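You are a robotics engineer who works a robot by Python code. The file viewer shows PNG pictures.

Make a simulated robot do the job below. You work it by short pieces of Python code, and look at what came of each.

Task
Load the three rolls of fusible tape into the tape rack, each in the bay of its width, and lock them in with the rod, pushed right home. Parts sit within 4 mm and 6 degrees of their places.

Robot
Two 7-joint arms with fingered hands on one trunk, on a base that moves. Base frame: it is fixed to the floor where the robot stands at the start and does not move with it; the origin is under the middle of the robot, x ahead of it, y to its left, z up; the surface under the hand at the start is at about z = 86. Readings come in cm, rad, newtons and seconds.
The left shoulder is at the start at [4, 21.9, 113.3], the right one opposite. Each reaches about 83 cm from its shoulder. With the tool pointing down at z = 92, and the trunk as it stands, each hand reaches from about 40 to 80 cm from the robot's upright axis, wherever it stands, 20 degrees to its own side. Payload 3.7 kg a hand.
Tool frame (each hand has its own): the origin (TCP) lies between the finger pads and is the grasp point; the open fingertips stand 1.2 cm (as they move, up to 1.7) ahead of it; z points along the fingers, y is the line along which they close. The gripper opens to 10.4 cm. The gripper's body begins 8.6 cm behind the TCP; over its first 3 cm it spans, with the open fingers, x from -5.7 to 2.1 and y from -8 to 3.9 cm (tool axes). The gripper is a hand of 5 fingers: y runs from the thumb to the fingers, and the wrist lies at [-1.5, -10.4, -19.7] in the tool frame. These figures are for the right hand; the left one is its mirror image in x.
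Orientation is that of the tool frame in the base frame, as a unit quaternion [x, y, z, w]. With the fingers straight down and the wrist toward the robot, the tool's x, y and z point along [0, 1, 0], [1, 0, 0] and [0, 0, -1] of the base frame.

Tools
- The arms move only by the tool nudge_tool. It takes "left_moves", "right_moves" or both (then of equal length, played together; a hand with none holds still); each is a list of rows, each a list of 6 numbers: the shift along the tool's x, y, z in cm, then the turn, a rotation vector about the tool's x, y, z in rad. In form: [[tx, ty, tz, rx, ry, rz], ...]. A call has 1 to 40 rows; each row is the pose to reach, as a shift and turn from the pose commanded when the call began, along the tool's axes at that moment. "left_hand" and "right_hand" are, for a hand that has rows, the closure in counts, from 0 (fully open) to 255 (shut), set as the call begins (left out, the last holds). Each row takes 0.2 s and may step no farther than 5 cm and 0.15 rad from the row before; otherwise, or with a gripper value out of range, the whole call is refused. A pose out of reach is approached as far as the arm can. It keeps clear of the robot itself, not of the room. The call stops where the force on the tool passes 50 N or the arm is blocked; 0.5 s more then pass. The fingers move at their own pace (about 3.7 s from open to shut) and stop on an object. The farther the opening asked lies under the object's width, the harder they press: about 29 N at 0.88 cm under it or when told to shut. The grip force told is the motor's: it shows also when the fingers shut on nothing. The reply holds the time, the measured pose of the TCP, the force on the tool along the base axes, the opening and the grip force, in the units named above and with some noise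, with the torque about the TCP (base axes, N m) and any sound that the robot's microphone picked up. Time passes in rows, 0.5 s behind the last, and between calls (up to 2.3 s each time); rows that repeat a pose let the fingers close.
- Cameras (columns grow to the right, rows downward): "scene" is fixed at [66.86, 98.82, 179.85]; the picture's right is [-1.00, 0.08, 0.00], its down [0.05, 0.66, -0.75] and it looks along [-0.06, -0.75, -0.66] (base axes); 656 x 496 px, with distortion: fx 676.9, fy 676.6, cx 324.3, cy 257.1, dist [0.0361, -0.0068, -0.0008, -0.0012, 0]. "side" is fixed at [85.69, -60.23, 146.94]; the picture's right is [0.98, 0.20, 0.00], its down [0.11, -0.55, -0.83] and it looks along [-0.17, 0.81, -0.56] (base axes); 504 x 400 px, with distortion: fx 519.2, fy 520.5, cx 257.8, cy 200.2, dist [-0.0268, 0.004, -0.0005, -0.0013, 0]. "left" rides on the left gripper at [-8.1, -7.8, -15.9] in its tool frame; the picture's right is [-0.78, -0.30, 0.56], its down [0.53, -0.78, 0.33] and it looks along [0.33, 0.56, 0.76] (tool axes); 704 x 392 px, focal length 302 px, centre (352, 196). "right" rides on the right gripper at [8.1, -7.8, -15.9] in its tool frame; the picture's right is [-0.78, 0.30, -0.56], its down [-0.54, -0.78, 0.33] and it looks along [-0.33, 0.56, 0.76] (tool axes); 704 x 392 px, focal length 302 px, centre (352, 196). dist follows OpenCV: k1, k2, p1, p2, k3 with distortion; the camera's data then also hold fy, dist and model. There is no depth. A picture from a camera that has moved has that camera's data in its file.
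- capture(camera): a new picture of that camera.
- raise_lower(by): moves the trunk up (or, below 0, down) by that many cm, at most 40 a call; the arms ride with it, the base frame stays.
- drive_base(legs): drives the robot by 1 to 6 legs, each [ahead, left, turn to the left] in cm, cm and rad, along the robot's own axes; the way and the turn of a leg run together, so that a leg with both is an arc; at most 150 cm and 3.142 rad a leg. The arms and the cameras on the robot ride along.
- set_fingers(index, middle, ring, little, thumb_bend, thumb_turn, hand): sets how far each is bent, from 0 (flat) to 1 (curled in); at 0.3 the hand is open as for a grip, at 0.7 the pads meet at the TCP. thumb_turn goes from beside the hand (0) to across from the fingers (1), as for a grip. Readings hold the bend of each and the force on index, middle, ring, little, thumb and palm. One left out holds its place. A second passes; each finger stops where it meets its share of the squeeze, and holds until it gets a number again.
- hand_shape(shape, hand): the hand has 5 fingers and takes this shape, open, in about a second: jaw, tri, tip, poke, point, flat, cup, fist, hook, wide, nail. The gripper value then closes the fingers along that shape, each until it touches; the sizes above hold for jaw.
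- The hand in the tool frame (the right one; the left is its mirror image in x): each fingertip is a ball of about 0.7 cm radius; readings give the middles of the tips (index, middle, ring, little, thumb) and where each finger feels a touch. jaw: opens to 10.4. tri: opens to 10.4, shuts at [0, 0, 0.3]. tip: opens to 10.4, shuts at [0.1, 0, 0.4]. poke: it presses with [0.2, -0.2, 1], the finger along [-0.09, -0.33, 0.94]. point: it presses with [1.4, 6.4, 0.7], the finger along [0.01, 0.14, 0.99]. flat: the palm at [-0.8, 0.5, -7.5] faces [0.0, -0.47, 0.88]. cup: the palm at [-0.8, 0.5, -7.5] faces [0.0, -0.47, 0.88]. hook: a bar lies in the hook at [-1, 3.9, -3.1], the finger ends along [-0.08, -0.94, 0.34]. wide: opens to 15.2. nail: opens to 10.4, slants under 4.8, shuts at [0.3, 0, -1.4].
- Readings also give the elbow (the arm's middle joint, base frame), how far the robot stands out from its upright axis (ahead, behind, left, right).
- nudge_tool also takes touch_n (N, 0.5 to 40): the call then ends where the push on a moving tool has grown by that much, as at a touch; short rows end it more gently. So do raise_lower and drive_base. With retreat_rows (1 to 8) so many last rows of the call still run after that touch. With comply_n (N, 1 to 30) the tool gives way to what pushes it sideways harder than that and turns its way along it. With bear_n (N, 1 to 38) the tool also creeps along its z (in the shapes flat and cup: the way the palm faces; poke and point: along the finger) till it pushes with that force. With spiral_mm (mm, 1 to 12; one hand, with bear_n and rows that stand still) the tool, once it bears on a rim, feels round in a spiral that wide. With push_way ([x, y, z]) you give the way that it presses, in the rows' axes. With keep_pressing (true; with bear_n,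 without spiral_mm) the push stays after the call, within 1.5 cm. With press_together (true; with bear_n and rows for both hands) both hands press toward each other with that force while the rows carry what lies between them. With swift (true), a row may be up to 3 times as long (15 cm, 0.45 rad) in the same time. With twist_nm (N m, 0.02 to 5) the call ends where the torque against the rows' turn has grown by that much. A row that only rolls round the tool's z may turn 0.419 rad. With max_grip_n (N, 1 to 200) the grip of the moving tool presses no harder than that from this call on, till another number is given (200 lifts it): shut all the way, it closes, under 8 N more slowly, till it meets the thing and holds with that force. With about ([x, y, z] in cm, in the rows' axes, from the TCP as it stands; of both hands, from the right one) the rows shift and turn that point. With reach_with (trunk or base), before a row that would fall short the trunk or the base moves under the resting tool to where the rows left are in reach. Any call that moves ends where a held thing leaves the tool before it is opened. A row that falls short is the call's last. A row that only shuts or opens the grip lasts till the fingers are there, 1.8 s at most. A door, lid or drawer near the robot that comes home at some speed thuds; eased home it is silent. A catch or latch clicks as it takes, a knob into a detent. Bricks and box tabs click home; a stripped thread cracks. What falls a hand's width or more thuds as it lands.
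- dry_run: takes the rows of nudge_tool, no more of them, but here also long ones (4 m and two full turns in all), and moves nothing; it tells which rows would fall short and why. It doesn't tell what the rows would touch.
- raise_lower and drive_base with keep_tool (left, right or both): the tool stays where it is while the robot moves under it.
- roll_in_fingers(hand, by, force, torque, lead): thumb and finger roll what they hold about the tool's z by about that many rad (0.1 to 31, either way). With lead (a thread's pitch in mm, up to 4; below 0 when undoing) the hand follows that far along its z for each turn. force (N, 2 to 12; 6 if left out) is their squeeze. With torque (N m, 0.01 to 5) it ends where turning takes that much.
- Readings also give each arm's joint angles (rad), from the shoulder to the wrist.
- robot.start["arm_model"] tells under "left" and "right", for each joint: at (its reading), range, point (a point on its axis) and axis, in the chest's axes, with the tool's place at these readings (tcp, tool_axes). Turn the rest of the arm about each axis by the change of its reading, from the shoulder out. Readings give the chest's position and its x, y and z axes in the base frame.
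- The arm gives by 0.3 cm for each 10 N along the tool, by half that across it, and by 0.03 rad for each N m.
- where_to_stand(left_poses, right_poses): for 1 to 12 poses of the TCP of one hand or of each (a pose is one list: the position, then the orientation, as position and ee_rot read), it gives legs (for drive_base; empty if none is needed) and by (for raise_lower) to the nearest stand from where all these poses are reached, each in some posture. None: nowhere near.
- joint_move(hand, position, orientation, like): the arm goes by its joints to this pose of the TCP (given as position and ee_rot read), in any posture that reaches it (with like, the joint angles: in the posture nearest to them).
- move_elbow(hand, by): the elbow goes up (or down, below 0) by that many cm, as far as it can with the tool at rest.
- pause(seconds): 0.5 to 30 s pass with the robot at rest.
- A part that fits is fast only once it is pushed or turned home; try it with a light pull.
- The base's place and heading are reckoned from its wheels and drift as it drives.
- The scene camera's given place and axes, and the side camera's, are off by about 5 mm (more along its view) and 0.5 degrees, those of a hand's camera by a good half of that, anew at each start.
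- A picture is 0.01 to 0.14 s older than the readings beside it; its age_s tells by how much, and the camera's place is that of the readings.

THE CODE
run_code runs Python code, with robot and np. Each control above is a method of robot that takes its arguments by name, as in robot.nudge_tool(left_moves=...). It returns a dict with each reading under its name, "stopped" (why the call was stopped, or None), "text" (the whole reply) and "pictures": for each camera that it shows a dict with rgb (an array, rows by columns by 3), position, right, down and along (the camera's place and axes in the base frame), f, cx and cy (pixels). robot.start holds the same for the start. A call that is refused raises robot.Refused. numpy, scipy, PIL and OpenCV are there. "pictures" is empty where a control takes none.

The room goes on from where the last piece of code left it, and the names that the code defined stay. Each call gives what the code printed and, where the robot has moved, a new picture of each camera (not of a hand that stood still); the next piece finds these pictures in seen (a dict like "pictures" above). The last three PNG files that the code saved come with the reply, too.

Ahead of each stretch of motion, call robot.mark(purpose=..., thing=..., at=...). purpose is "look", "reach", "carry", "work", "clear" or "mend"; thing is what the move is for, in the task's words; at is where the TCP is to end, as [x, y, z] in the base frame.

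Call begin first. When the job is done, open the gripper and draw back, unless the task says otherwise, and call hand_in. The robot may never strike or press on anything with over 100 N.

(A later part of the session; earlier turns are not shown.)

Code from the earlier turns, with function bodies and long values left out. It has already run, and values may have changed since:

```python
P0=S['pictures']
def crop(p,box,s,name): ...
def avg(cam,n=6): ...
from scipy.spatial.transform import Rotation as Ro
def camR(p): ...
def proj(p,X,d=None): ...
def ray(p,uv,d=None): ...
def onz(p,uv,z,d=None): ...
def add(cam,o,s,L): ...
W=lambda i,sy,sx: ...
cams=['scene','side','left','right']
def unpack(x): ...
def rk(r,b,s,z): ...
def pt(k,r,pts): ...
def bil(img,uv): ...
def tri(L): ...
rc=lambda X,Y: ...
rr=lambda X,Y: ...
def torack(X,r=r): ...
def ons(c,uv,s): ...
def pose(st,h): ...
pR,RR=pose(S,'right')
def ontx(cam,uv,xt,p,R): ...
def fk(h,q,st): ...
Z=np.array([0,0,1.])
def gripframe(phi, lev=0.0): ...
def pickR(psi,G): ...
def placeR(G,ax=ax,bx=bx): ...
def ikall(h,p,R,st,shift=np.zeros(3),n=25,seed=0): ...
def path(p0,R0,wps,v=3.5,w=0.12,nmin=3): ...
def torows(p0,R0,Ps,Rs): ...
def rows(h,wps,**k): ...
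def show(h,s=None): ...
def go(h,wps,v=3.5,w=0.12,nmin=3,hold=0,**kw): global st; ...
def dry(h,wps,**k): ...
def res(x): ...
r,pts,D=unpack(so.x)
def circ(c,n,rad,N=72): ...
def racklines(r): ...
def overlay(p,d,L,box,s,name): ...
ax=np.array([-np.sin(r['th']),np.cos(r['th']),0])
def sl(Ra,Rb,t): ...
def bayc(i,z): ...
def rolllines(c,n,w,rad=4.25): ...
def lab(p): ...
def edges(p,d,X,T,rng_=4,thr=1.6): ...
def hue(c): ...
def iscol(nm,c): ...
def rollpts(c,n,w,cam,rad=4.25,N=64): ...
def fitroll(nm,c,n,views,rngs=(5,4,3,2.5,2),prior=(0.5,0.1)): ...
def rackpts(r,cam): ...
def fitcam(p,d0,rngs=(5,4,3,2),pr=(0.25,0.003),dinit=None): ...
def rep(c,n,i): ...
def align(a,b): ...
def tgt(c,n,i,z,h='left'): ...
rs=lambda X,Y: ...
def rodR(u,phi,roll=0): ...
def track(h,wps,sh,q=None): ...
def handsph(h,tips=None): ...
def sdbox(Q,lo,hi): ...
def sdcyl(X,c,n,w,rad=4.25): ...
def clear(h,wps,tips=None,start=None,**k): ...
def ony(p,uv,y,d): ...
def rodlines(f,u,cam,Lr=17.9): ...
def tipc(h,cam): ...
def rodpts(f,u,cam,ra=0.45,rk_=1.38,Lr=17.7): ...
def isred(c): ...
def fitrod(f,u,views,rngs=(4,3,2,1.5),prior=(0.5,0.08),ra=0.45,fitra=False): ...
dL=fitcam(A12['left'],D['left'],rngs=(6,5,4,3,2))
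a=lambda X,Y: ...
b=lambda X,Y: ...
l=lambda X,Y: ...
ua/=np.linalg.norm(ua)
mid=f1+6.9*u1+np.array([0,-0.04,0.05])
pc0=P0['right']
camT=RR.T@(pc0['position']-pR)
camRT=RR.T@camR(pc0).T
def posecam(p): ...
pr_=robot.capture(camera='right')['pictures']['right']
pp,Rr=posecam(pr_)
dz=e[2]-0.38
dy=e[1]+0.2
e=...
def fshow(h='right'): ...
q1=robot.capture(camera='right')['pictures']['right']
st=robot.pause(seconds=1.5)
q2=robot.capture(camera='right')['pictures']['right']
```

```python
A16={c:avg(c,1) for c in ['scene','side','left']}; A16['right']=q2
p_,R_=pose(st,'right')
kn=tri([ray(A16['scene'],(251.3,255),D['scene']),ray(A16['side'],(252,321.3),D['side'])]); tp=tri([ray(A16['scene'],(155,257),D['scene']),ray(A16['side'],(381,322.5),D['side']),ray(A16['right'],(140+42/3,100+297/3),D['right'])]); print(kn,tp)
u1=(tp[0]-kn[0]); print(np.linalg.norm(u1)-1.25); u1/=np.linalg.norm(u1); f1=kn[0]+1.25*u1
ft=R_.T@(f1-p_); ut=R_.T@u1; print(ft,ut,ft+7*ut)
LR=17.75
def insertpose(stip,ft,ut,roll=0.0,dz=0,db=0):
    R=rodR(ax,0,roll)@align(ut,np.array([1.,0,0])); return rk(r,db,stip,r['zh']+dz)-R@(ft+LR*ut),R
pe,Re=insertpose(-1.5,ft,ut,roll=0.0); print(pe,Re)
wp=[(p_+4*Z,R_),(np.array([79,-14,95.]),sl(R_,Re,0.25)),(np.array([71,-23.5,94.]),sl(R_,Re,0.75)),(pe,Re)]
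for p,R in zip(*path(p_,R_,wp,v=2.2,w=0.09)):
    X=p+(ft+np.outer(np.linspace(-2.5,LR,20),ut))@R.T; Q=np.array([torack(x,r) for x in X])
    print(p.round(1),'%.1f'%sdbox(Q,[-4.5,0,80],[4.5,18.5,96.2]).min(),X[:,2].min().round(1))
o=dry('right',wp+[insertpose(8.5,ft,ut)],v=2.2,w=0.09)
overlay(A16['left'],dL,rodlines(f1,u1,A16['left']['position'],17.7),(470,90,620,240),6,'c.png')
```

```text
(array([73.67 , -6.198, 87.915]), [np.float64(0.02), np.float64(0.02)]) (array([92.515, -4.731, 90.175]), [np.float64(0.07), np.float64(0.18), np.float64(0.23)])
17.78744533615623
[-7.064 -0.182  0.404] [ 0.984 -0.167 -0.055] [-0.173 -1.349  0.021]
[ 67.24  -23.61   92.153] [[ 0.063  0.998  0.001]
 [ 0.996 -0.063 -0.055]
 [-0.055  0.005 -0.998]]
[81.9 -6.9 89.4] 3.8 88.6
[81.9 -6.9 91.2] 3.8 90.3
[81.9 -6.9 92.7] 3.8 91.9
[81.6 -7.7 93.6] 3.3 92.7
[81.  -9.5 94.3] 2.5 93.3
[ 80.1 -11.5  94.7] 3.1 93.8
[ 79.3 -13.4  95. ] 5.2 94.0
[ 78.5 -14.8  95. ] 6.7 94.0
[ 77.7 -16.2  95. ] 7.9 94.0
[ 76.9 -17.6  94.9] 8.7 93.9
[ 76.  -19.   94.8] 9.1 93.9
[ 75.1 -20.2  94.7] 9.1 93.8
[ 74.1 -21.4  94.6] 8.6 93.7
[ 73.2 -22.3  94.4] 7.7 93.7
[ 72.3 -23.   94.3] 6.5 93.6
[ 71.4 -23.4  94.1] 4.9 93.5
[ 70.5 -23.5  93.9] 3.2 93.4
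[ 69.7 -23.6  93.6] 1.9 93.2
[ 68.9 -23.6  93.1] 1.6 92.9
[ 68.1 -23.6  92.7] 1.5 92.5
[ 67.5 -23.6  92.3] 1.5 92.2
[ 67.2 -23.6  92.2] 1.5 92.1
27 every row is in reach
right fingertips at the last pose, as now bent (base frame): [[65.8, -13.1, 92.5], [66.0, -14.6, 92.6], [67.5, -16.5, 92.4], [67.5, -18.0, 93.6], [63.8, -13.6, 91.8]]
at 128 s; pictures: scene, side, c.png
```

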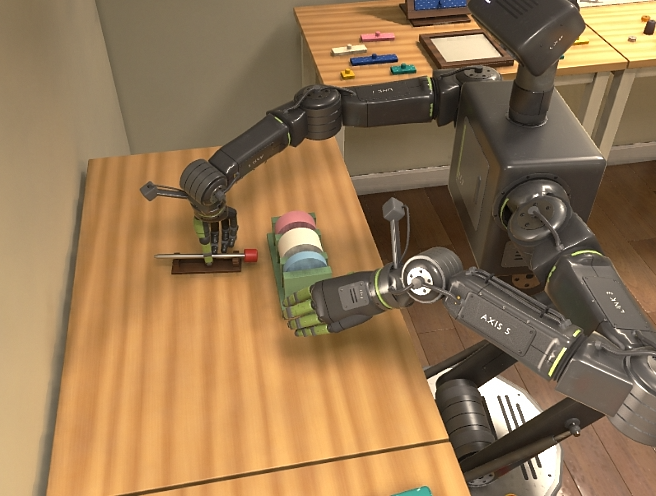

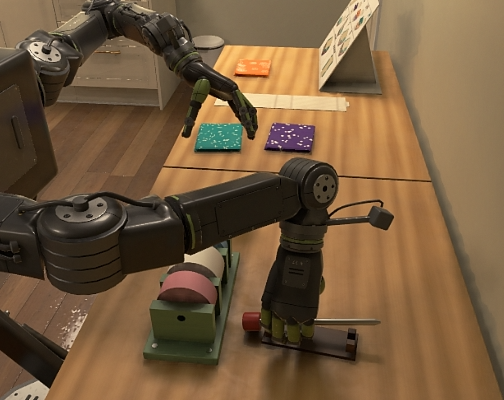

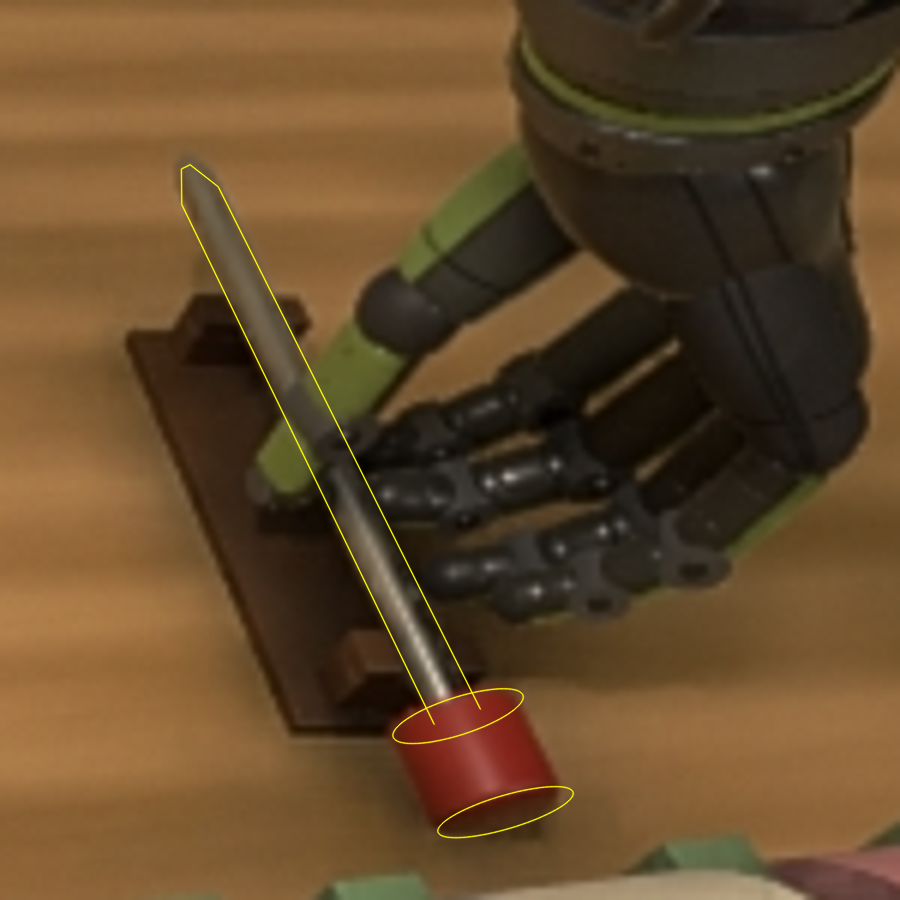

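```python
robot.mark(purpose='carry',thing='rod',at=list(pe))
go('right',wp[:1],v=1.2); fshow()
q3=robot.capture(camera='right')['pictures']['right']
overlay(q3,D['right'],rodlines(posecam(q3)[0]+posecam(q3)[1]@ft,posecam(q3)[1]@ut,q3['position'],17.7),(140,100,500,362),3,'a.png')
pq,Rq_=posecam(q3); hl=proj(q3,pq+(ft+np.outer([10,11,12,13],ut))@Rq_.T,D['right']); bright=bil(q3['rgb'],hl)[:,2]; print(bright)
ff=st['right_finger forces']
if st['stopped'] is None and ff[0]>2.5 and ff[1]>0.7 and ff[4]>4 and bright.max()>120:
    go('right',wp[1:],v=2.0,w=0.085); fshow(); show('right')
```

```text
rows 6 err [-0.03  0.08 -0.01] [0. 0. 0.] stopped None
130.3 None [4.5, 1.5, 0.0, 0.0, 6.0, 0.0] [[0.54, -0.4, -0.32], [-0.92, -0.2, -0.38], [-2.86, 1.5, -0.02], [-4.25, 1.59, -1.17], [-0.15, -2.38, 0.37]] [[0.36, -0.9, -0.35], [-0.69, -0.7, 0.27], None, None, [-0.02, -1.74, 0.1]] [0.0, 0.6, -0.4] None
[71.305 42.137 43.719 41.42 ]
at 131 s; pictures: scene, right, side, a.png
```

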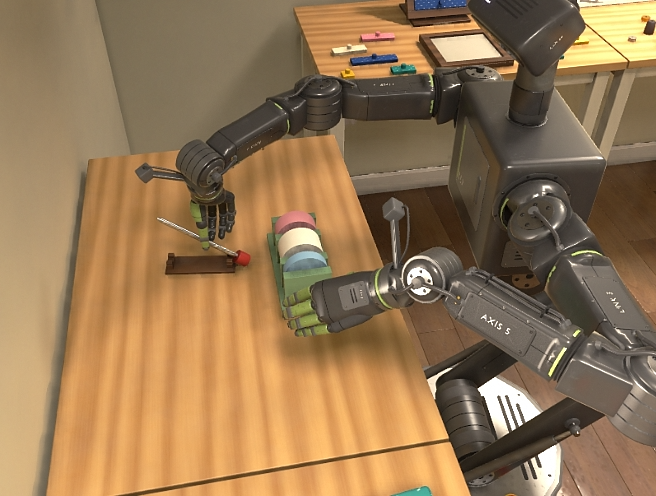

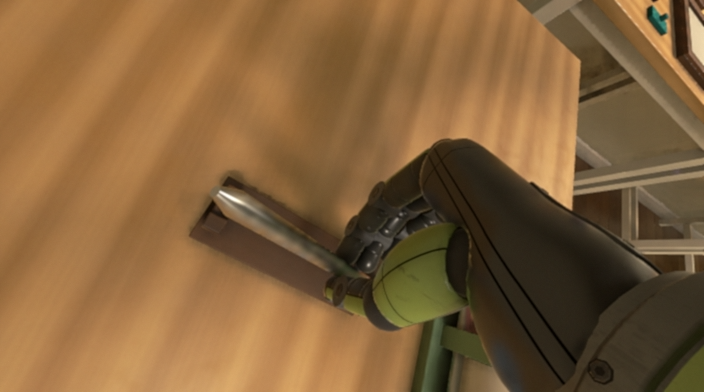

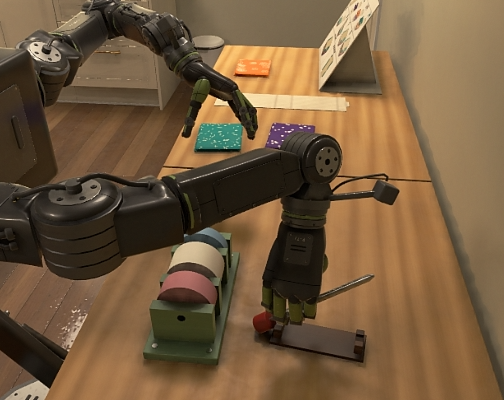

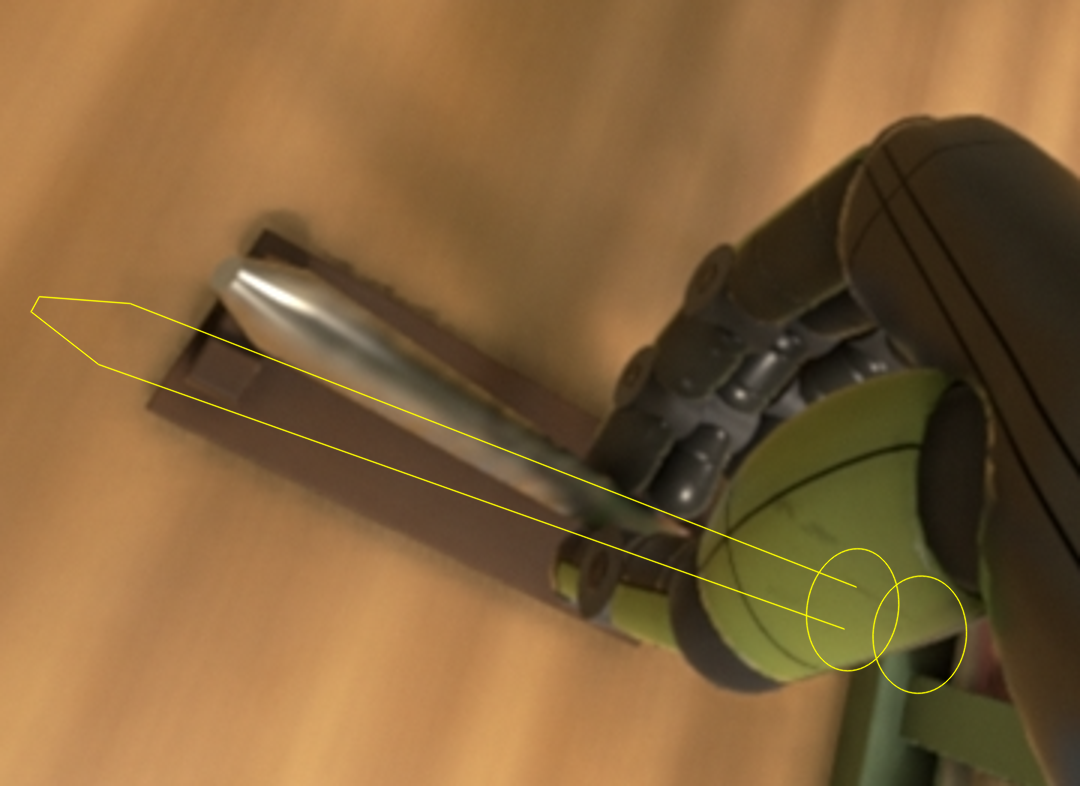

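```python
A17=dict(seen); A17['left']=robot.capture(camera='left')['pictures']['left']
crop(A17['side'],(230,265,390,375),7,'a.png'); crop(A17['scene'],(140,190,280,295),8,'b.png'); crop(A17['left'],(470,70,620,240),6,'c.png')
```

```text
at 133 s; pictures: a.png, b.png, c.png
```

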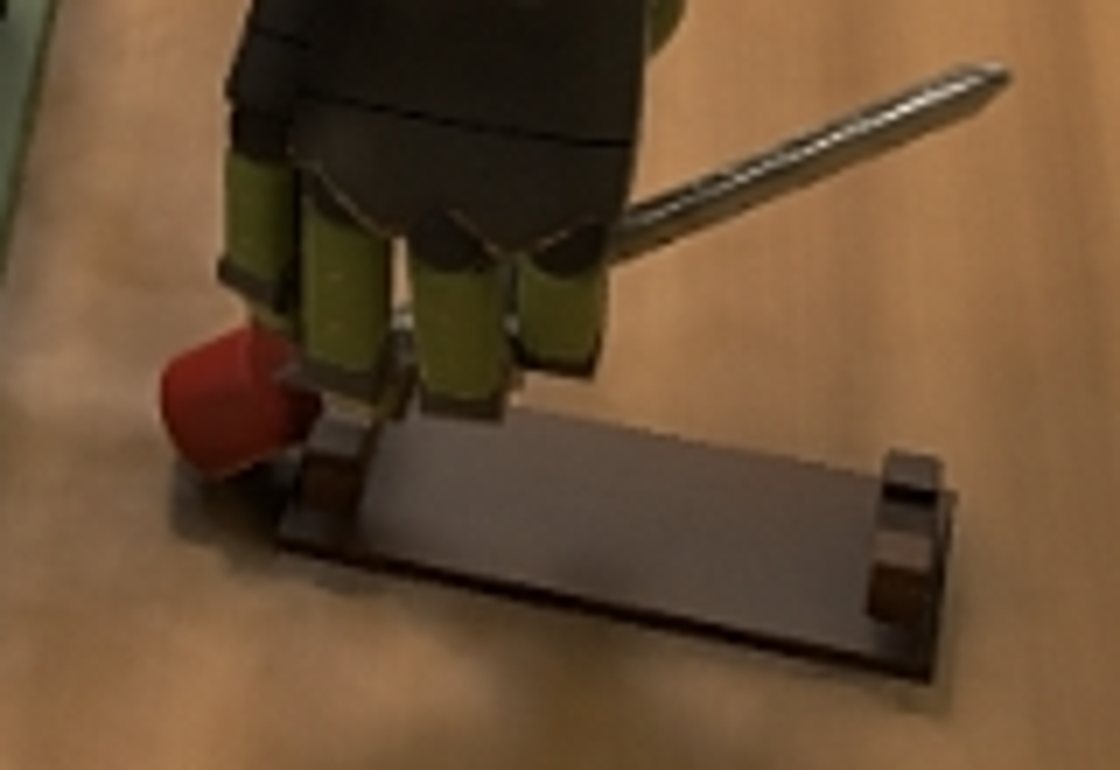

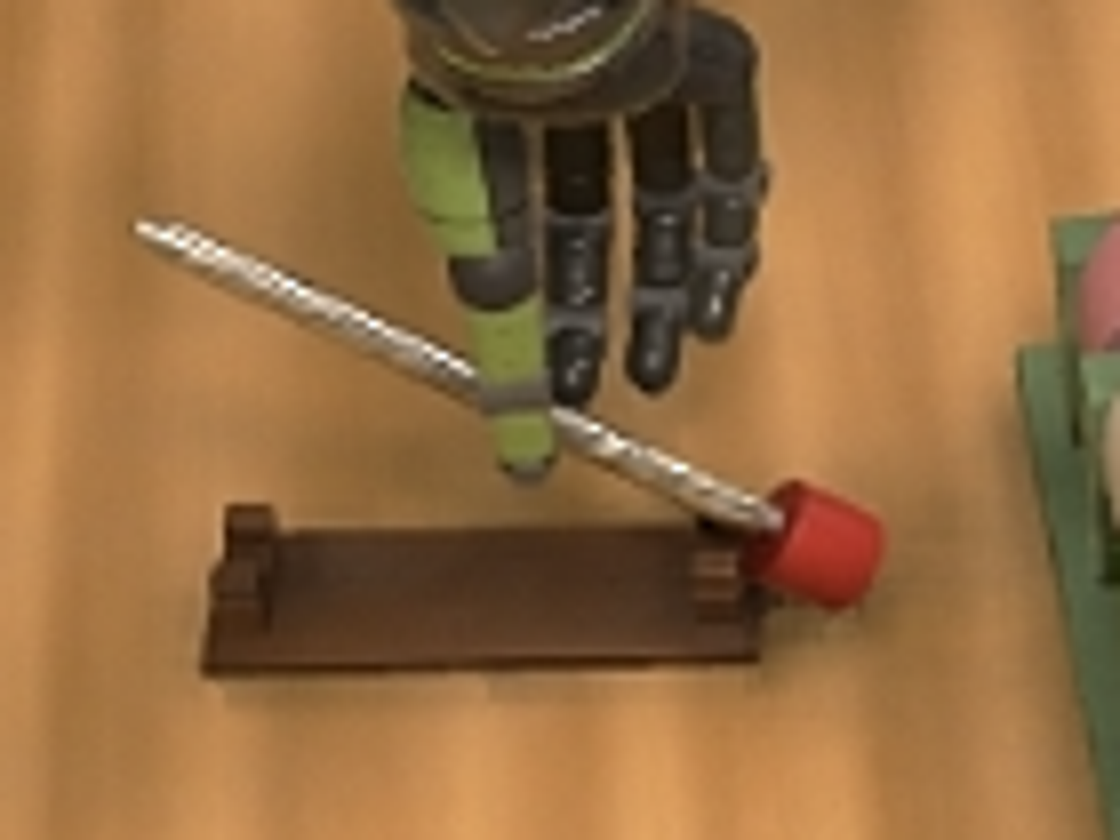

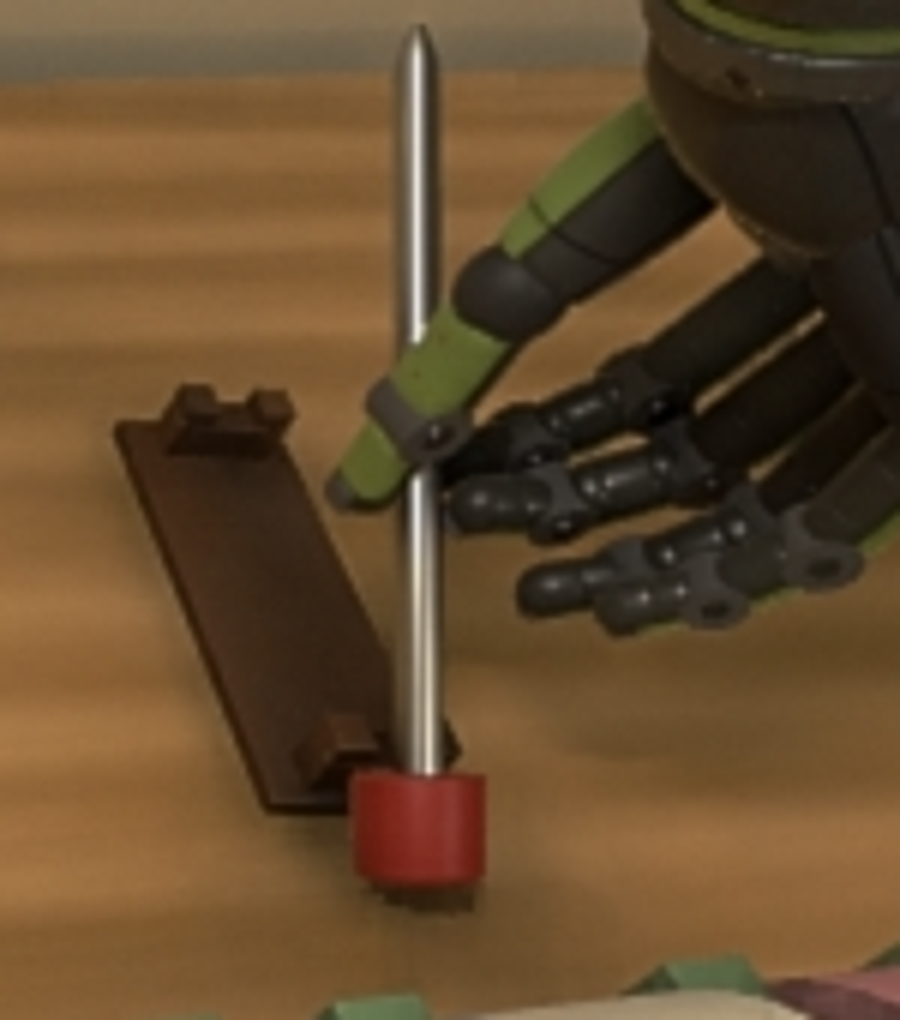

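```python
sd_=lambda X,Y:ray(A17['side'],(230+X/7,265+Y/7),D['side'])
b=lambda X,Y:ray(A17['scene'],(140+X/8,190+Y/8),D['scene'])
l=lambda X,Y:ray(A17['left'],(470+X/6,70+Y/6),dL)
p_,R_=pose(st,'right')
M={'tip':tri([sd_(1011,72),b(136,226),l(418,26)]),'front':tri([sd_(282,375),b(778,522)]),'kc':tri([sd_(240,398),b(814,543),l(420,828)]),
'far+':tri([sd_(913,470),b(238,578),l(194,399)]),'far-':tri([sd_(900,551),b(251,517),l(271,404)]),'near+':tri([b(717,566),l(342,731)]),'near-':tri([sd_(335,438),b(722,505)])}
for k,v in M.items(): print(k,v,R_.T@(v[0]-p_))
print([onz(A17['side'],(230+X/7,265+Y/7),88.28,D['side']) for X,Y in [(913,470),(900,551),(335,438)]])
print([onz(A17['scene'],(140+X/8,190+Y/8),88.28,D['scene']) for X,Y in [(238,578),(251,517),(717,566)]])
print([onz(A17['side'],(230+X/7,265+Y/7),85.9,D['side']) for X,Y in [(277,549),(933,682)]],[onz(A17['scene'],(140+X/8,190+Y/8),85.9,D['scene']) for X,Y in [(201,676),(761,662)]])
u2=M['tip'][0]-M['kc'][0]; print(np.linalg.norm(u2)); u2/=np.linalg.norm(u2); f2=M['kc'][0]+1.25*u2; print(f2,u2,R_.T@u2)
gp=p_+R_@np.array([0.1,-1.33,-0.05]); print(gp,(gp-f2)@u2,f2+((gp-f2)@u2)*u2)
```

```text
tip (array([90.599, -5.229, 99.444]), [np.float64(0.05), np.float64(0.08), np.float64(0.06)]) [ 8.755 -3.674 -5.919]
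front (array([76.431, -5.66 , 88.542]), [np.float64(0.02), np.float64(0.02)]) [-5.639  0.171  3.97 ]
kc (array([75.53 , -5.708, 87.658]), [np.float64(0.03), np.float64(0.09), np.float64(0.07)]) [-6.558  0.479  4.78 ]
far+ (array([90.008, -5.149, 88.11 ]), [np.float64(0.05), np.float64(0.03), np.float64(0.04)]) [ 7.847 -1.113  5.101]
far- (array([89.859, -7.436, 88.126]), [np.float64(0.07), np.float64(0.05), np.float64(0.05)]) [7.867 1.114 4.56 ]
near+ (array([77.992, -4.452, 88.198]), [np.float64(0.03), np.float64(0.03)]) [-4.181 -1.025  4.647]
near- (array([77.862, -6.864, 88.181]), [np.float64(0.07), np.float64(0.07)]) [-4.134  1.329  4.111]
[array([89.948, -5.344, 88.28 ]), array([89.783, -7.615, 88.28 ]), array([77.81, -6.96, 88.28])]
[array([89.991, -4.987, 88.28 ]), array([89.865, -7.308, 88.28 ]), array([77.991, -4.401, 88.28 ])]
[array([76.817, -8.153, 85.9  ]), array([90.788, -8.845, 85.9  ])] [array([91.198, -4.013, 85.9  ]), array([77.085, -3.31 , 85.9  ])]
19.137052664013673
[76.515 -5.677 88.428] [0.787 0.025 0.616] [ 0.8   -0.217 -0.559]
[82.074 -5.537 92.957] 7.170801632269209 [82.161 -5.497 92.844]
at 133 s; pictures: none, as the robot has not moved
```

```python
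gp=np.array([82.16,-5.5,92.85]); gt=R_.T@(gp-p_)
def wq(g,yaw,pit=0):
    R=Ro.from_rotvec([0,0,np.radians(yaw)]).as_matrix()@Ro.from_rotvec([0,-np.radians(pit),0]).as_matrix()@R_; return np.array(g)-R@gt,R
wp=[wq((83.3,-5.72,91.2),-3.3),wq((84.05,-5.93,89.6),-6.5),wq((84.3,-5.99,88.3),-8)]
o=dry('right',wp,v=0.7); track('right',wp,np.zeros(3))
```

```text
10 every row is in reach
right fingertips at the last pose, as now bent (base frame): [[84.4, -7.1, 88.6], [82.9, -7.0, 88.6], [80.8, -8.1, 87.7], [79.2, -8.2, 88.8], [84.2, -5.0, 88.3]]
    0.0 [ 1.621 -0.048 -1.767  0.664 -1.684  1.776 -0.754] [ 57.981 -18.417 114.537]
    0.0 [ 1.597 -0.107 -1.833  0.53  -1.633  1.742 -0.769] [ 57.751 -16.592 113.647]
    0.0 [ 1.568 -0.139 -1.849  0.456 -1.63   1.725 -0.778] [ 57.561 -15.59  112.714]
at 135 s; pictures: scene, side
```

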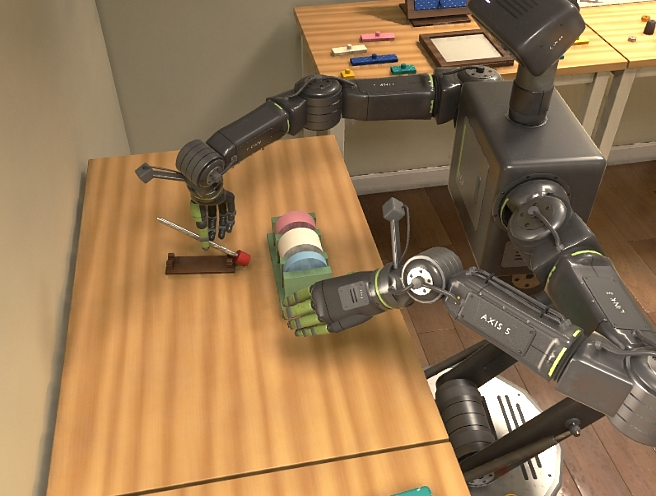

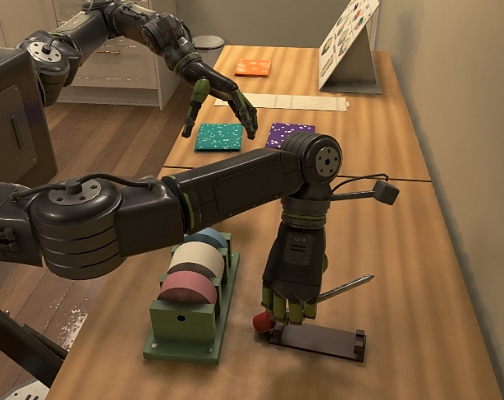

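```python
wp=[wq((83.3,-5.72,91.2),-3.3,1),wq((84.05,-5.93,89.6),-6.5,2),wq((84.28,-5.99,88.6),-8,2)]
robot.mark(purpose='mend',thing='rod',at=list(wp[-1][0]))
go('right',wp,v=0.6); fshow()
A18={c:avg(c,1) for c in cams}
crop(A18['side'],(230,290,400,375),7,'a.png'); crop(A18['right'],(140,100,500,362),3,'b.png'); crop(A18['left'],(470,90,620,240),6,'c.png')
```

```text
rows 10 err [ 0.001 -0.039  0.149] [0.003 0.    0.   ] stopped None
137.5 None [3.0, 3.8, 0.0, 0.1, 6.1, 0.0] [[0.48, -0.55, -0.51], [-0.96, -0.25, -0.5], [-2.86, 1.5, -0.02], [-4.25, 1.59, -1.17], [-0.15, -2.38, 0.37]] [[0.44, -0.85, -0.17], [-1.19, -0.7, -0.07], None, None, [0.05, -1.74, 0.24]] [-0.8, 0.0, -0.3] None
at 139 s; pictures: scene, right, side, a.png, b.png, c.png
```

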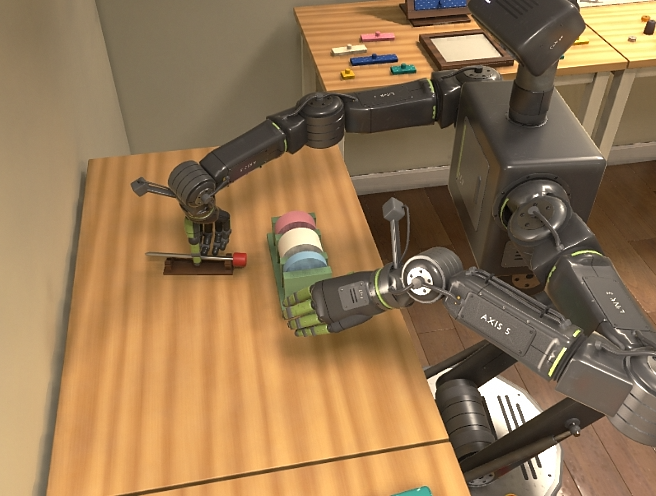

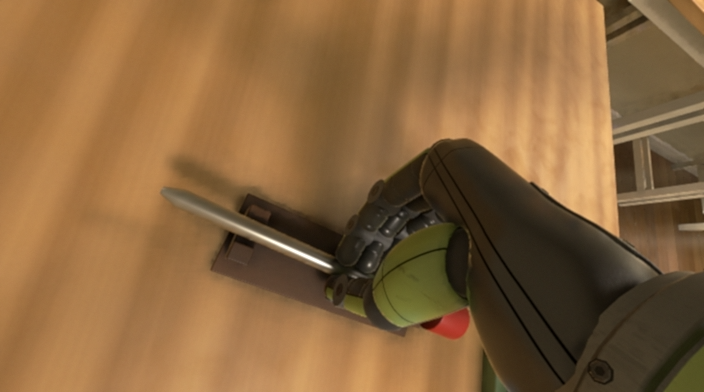

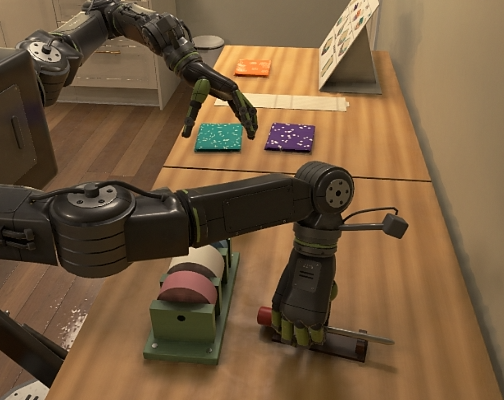

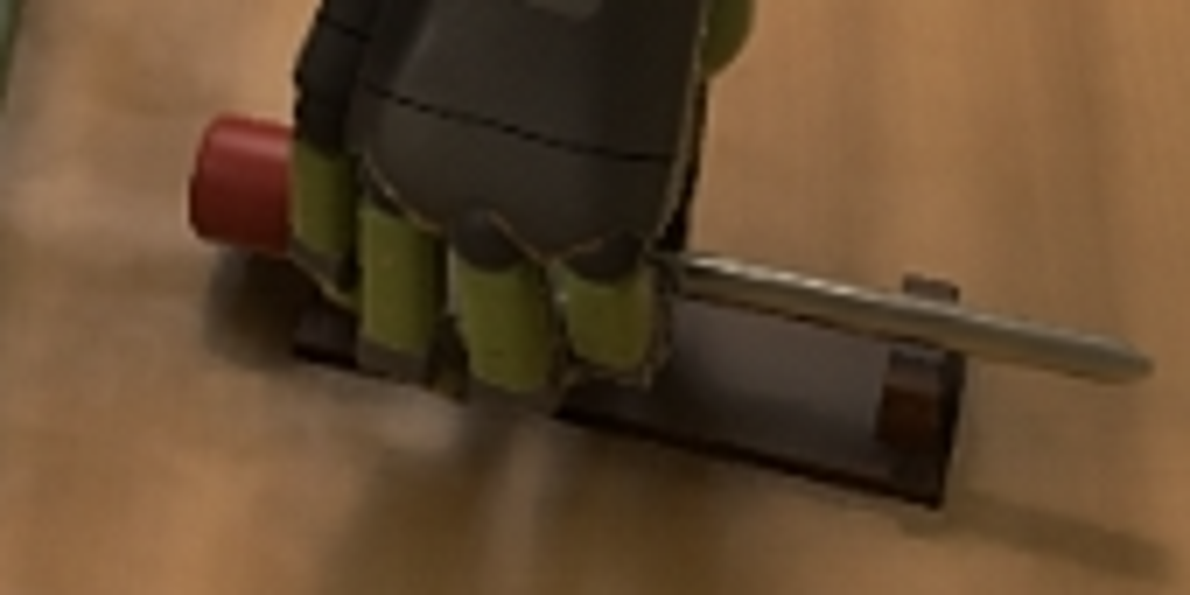

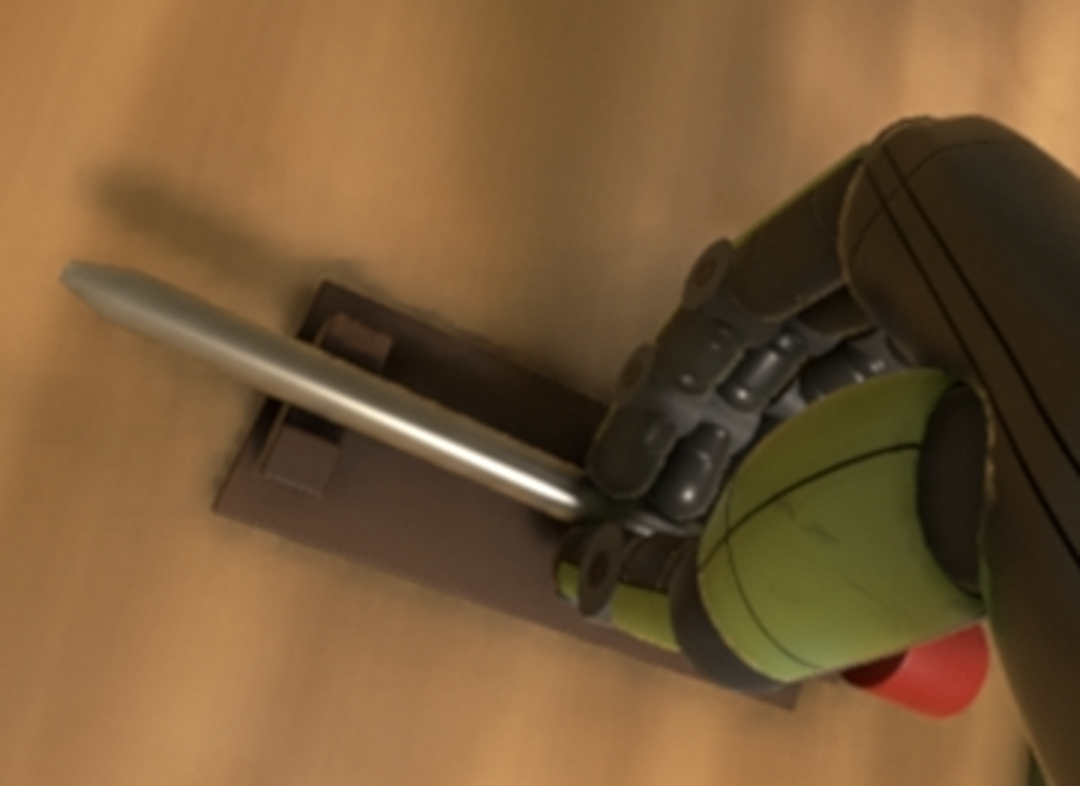

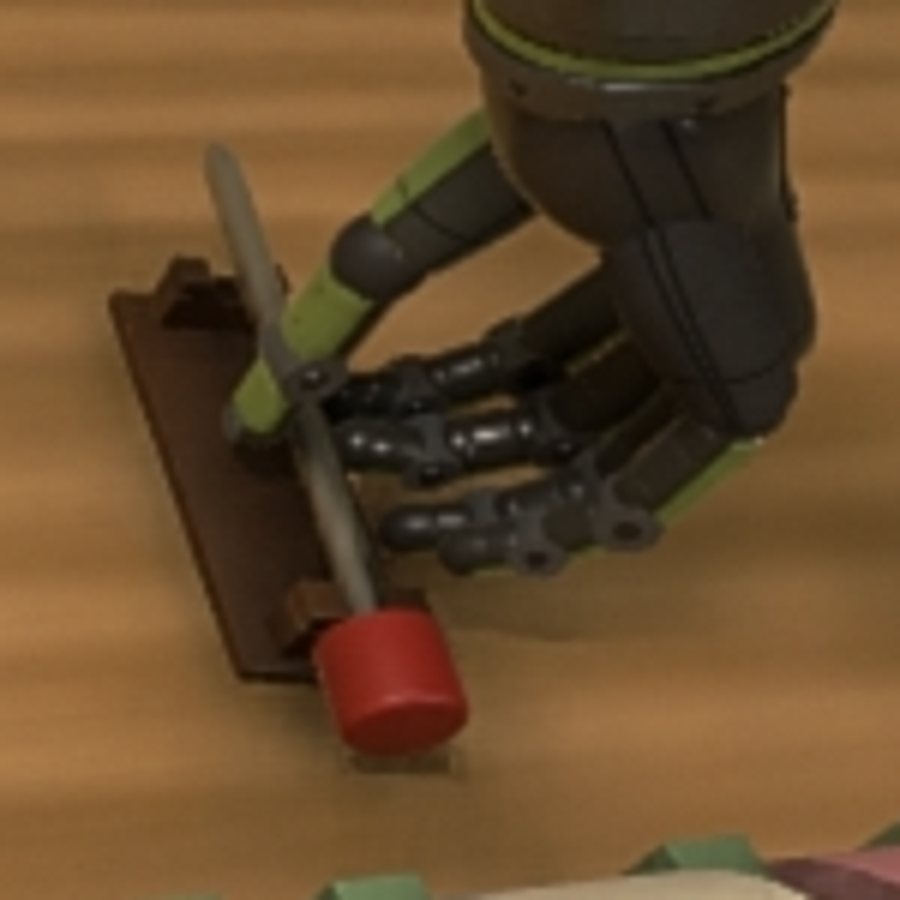

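```python
sd_=lambda X,Y:ray(A18['side'],(230+X/7,290+Y/7),D['side'])
a=lambda X,Y:ray(A18['right'],(140+X/3,100+Y/3),D['right'])
l=lambda X,Y:ray(A18['left'],(470+X/6,90+Y/6),dL)
sc=lambda X,Y:ray(A18['scene'],(X,Y),D['scene'])
p_,R_=pose(st,'right')
M={'tip':tri([sd_(1153,368),l(215,146),sc(145.5,254)]),'kc':tri([sd_(255,186),l(391,682),sc(240.3,260.3)]),
'far+':tri([sd_(931,292),l(190,272)]),'far-':tri([sd_(915,370),a(358,342)])}
for k,v in M.items(): print(k,v,R_.T@(v[0]-p_))
print([onz(A18['side'],(230+X/7,290+Y/7),88.15,D['side']) for X,Y in [(931,292),(915,370)]])
print([onz(A18['right'],(140+X/3,100+Y/3),88.15,D['right']) for X,Y in [(303,458),(358,342)]],onz(A18['right'],(140+68/3,100+273/3),M['tip'][0][2],D['right']))
u2=M['tip'][0]-M['kc'][0]; u2/=np.linalg.norm(u2); f2=M['kc'][0]+1.25*u2; print(f2,u2,f2+12.7*u2)
print([onz(A18['side'],(230+X/7,290+Y/7),85.9,D['side']) for X,Y in [(292,358),(941,508)]])
```

```text
tip (array([94.842, -7.07 , 89.072]), [np.float64(0.04), np.float64(0.03), np.float64(0.05)]) [10.722 -2.455  0.673]
kc (array([75.815, -4.818, 88.004]), [np.float64(0.16), np.float64(0.13), np.float64(0.12)]) [-8.38  -0.705  0.138]
far+ (array([90.312, -5.08 , 88.15 ]), [np.float64(0.02), np.float64(0.02)]) [ 5.825 -3.268  1.508]
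far- (array([89.985, -7.625, 88.557]), [np.float64(0.08), np.float64(0.08)]) [ 6.069 -0.875  0.527]
[array([90.329, -5.061, 88.15 ]), array([90.09 , -7.274, 88.15 ])]
[array([90.108, -5.36 , 88.15 ]), array([89.87 , -7.676, 88.15 ])] [94.598 -7.155 89.072]
[77.055 -4.965 88.074] [ 0.992 -0.117  0.056] [89.647 -6.455 88.78 ]
[array([77.051, -7.653, 85.9  ]), array([90.952, -8.837, 85.9  ])]
at 139 s; pictures: none, as the robot has not moved
```

```python
robot.mark(purpose='mend',thing='rod',at=list(p_+np.array([0,0.17,-0.33])))
st=robot.nudge_tool(right_moves=[list(R_.T@np.array(d))+[0,0,0] for d in [(0,0.14,-0.03),(0,0.17,-0.18),(0,0.17,-0.33)]]); fshow()
pl=robot.capture(camera='left')['pictures']['left']; crop(pl,(470,90,620,240),6,'a.png')
print(pose(st,'right')[0]-p_)
st=robot.set_fingers(index=0.6,middle=0.6,ring=0.52,little=0.48,thumb_bend=0.56,hand='right'); fshow(); print(st['right_bend'])
A19={c:avg(c,1) for c in cams}
crop(A19['right'],(140,100,500,362),3,'b.png'); crop(A19['left'],(470,90,620,240),6,'c.png')
```

```text
140.0 None [3.3, 3.4, 0.0, 0.0, 5.8, 0.0] [[0.48, -0.55, -0.51], [-0.96, -0.25, -0.5], [-2.86, 1.5, -0.02], [-4.25, 1.59, -1.17], [-0.15, -2.38, 0.37]] [[0.3, -0.92, 0.0], [-1.07, -0.73, -0.19], None, None, [-0.14, -1.72, 0.33]] [0.4, -0.7, -1.3] None
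[ 0.03  0.3  -0.3 ]
141.8 None [0.0, 0.0, 0.0, 0.0, 0.0, 0.1] [[1.27, 1.59, 0.47], [-1.12, 1.69, 0.26], [-2.78, 3.04, 0.12], [-4.27, 3.68, -1.18], [-0.09, -2.66, 0.37]] None [0.2, 0.4, 0.2] [0.13, -0.03, -0.07]
[0.62, 0.63, 0.52, 0.49, 0.56, 1.0]
at 143 s; pictures: scene, right, side, a.png, b.png, c.png
```

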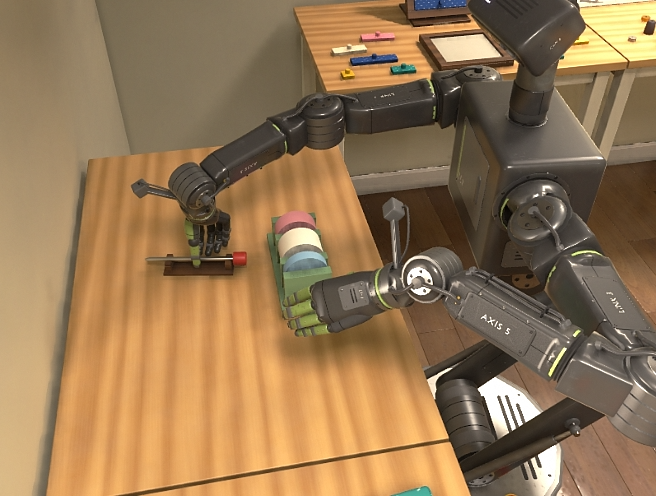

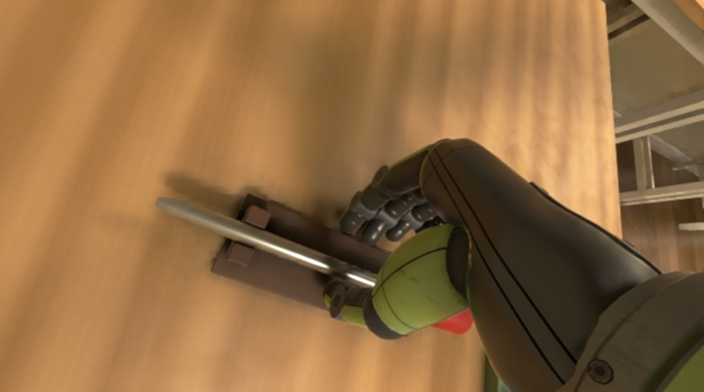

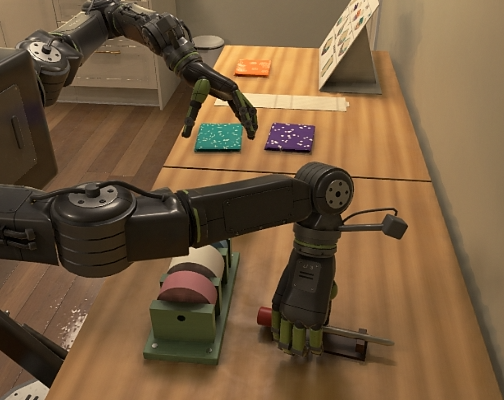

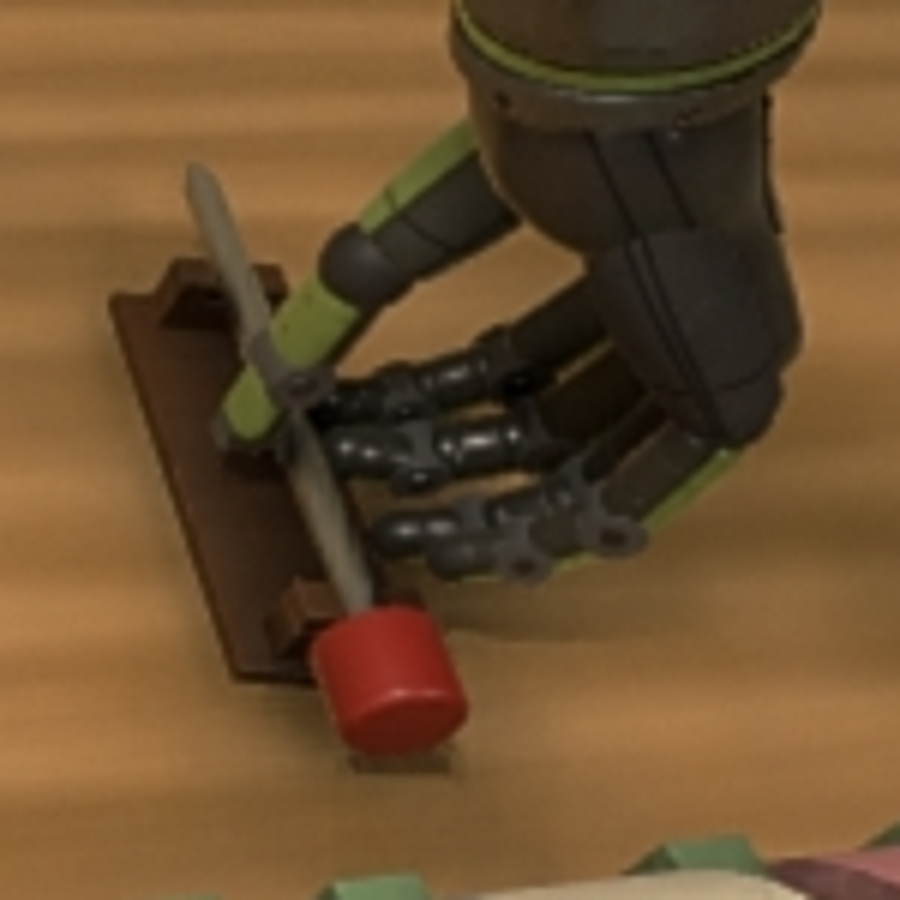

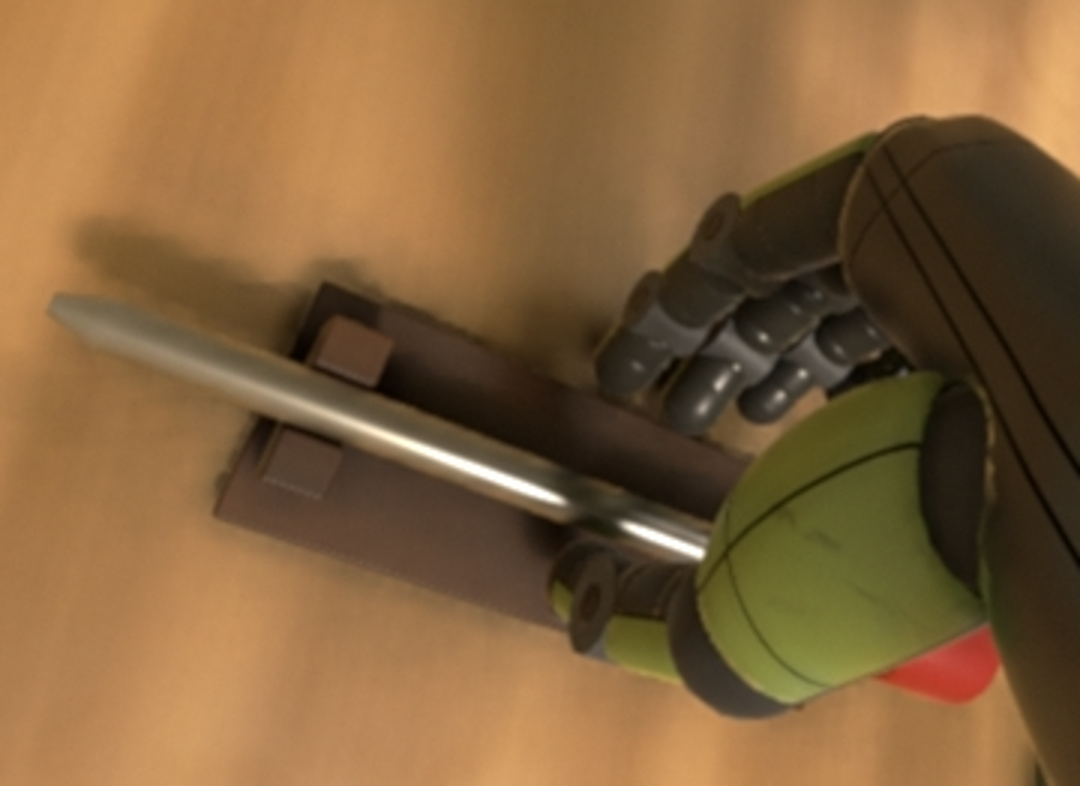

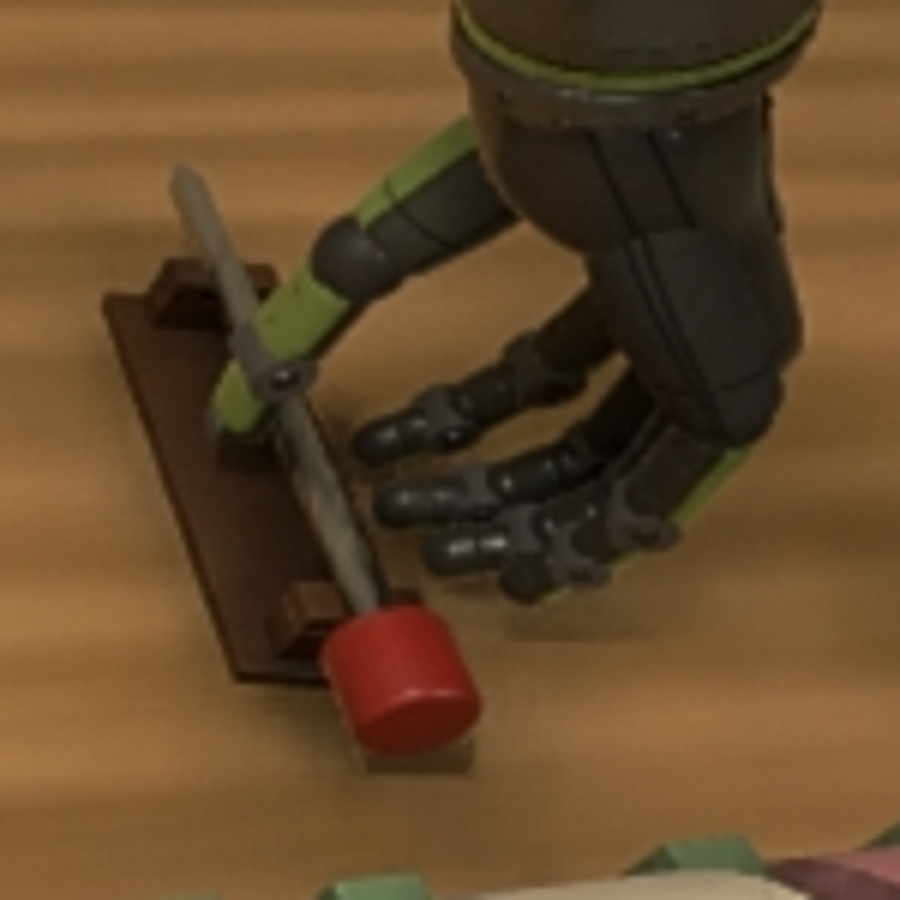

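```python
a=lambda X,Y:ray(A19['right'],(140+X/3,100+Y/3),D['right'])
l=lambda X,Y:ray(A19['left'],(470+X/6,90+Y/6),dL)
tp=tri([ray(A19['side'],(394.5,344),D['side']),l(181,166),ray(A19['scene'],(145.5,259),D['scene'])]); kn=tri([ray(A19['side'],(266.4,317),D['side']),l(402,680),ray(A19['scene'],(240,259),D['scene'])]); print(tp,kn)
print([onz(A19['right'],(140+X/3,100+Y/3),88.15,D['right']) for X,Y in [(54,305),(300,396),(700,545)]])
u3=tp[0]-kn[0]; u3[2]=0; u3/=np.linalg.norm(u3); f3=kn[0]+1.25*u3; f3[2]=88.18
mid=f3+3.7*u3; print(f3,u3,mid)
Rg=rodR(u3,0,np.radians(10))@align(np.array([0.994,-0.04,0.1])/np.linalg.norm([0.994,-0.04,0.1]),np.array([1.,0,0]))
pgr=mid-Rg@np.array([0,-0.4,0.3]); p_,R_=pose(st,'right'); print(pgr,p_)
print([(np.array([(t-f3)@u3,(t-f3)@np.cross(Z,u3),t[2]])).round(2) for t in pgr+np.array(st['right_fingertips'])@Rg.T])
robot.mark(purpose='mend',thing='rod',at=list(pgr))
go('right',[(pgr,Rg)],v=1.0,w=0.06,max_grip_n=15,hold=1); fshow()
p_,R_=pose(st,'right'); print('rod in tool',R_.T@(mid-p_),R_.T@u3)
pr_=robot.capture(camera='right')['pictures']['right']
overlay(pr_,D['right'],rodlines(f3,u3,pr_['position'],17.7)+tipc('right',pr_['position']),(90,80,470,362),3,'a.png')
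pl=robot.capture(camera='left')['pictures']['left']
overlay(pl,dL,rodlines(f3,u3,pl['position'],17.7)+tipc('right',pl['position']),(470,90,620,240),6,'c.png')
```

```text
(array([94.956, -6.508, 88.192]), [np.float64(0.05), np.float64(0.03), np.float64(0.03)]) (array([75.841, -5.04 , 88.127]), [np.float64(0.14), np.float64(0.08), np.float64(0.11)])
[array([94.66 , -6.478, 88.15 ]), array([90.503, -6.175, 88.15 ]), array([81.828, -5.523, 88.15 ])]
[77.088 -5.136 88.18 ] [ 0.997 -0.077  0.   ] [80.777 -5.419 88.18 ]
[80.697 -5.859 88.404] [83.86 -6.98 88.19]
[array([ 4.9 , -2.  , 87.78]), array([ 2.5 , -2.  , 87.75]), array([ 0.78, -3.26, 87.5 ]), array([-0.86, -4.02, 88.52]), array([ 3.71,  2.24, 88.5 ])]
rows 7 err [-0.107 -0.201 -0.164] [-0.004  0.001  0.001] stopped None
144.9 None [0.1, 0.0, 0.0, 0.0, 0.0, 0.0] [[0.65, 1.95, 0.4], [-1.09, 1.96, 0.38], [-2.75, 3.13, -0.05], [-4.21, 3.83, -1.17], [-0.13, -2.57, 0.28]] None [0.3, -0.2, -0.9] None
rod in tool [ 0.095 -0.638  0.181] [ 0.994 -0.039  0.099]
at 146 s; pictures: scene, right, side, a.png, c.png
```

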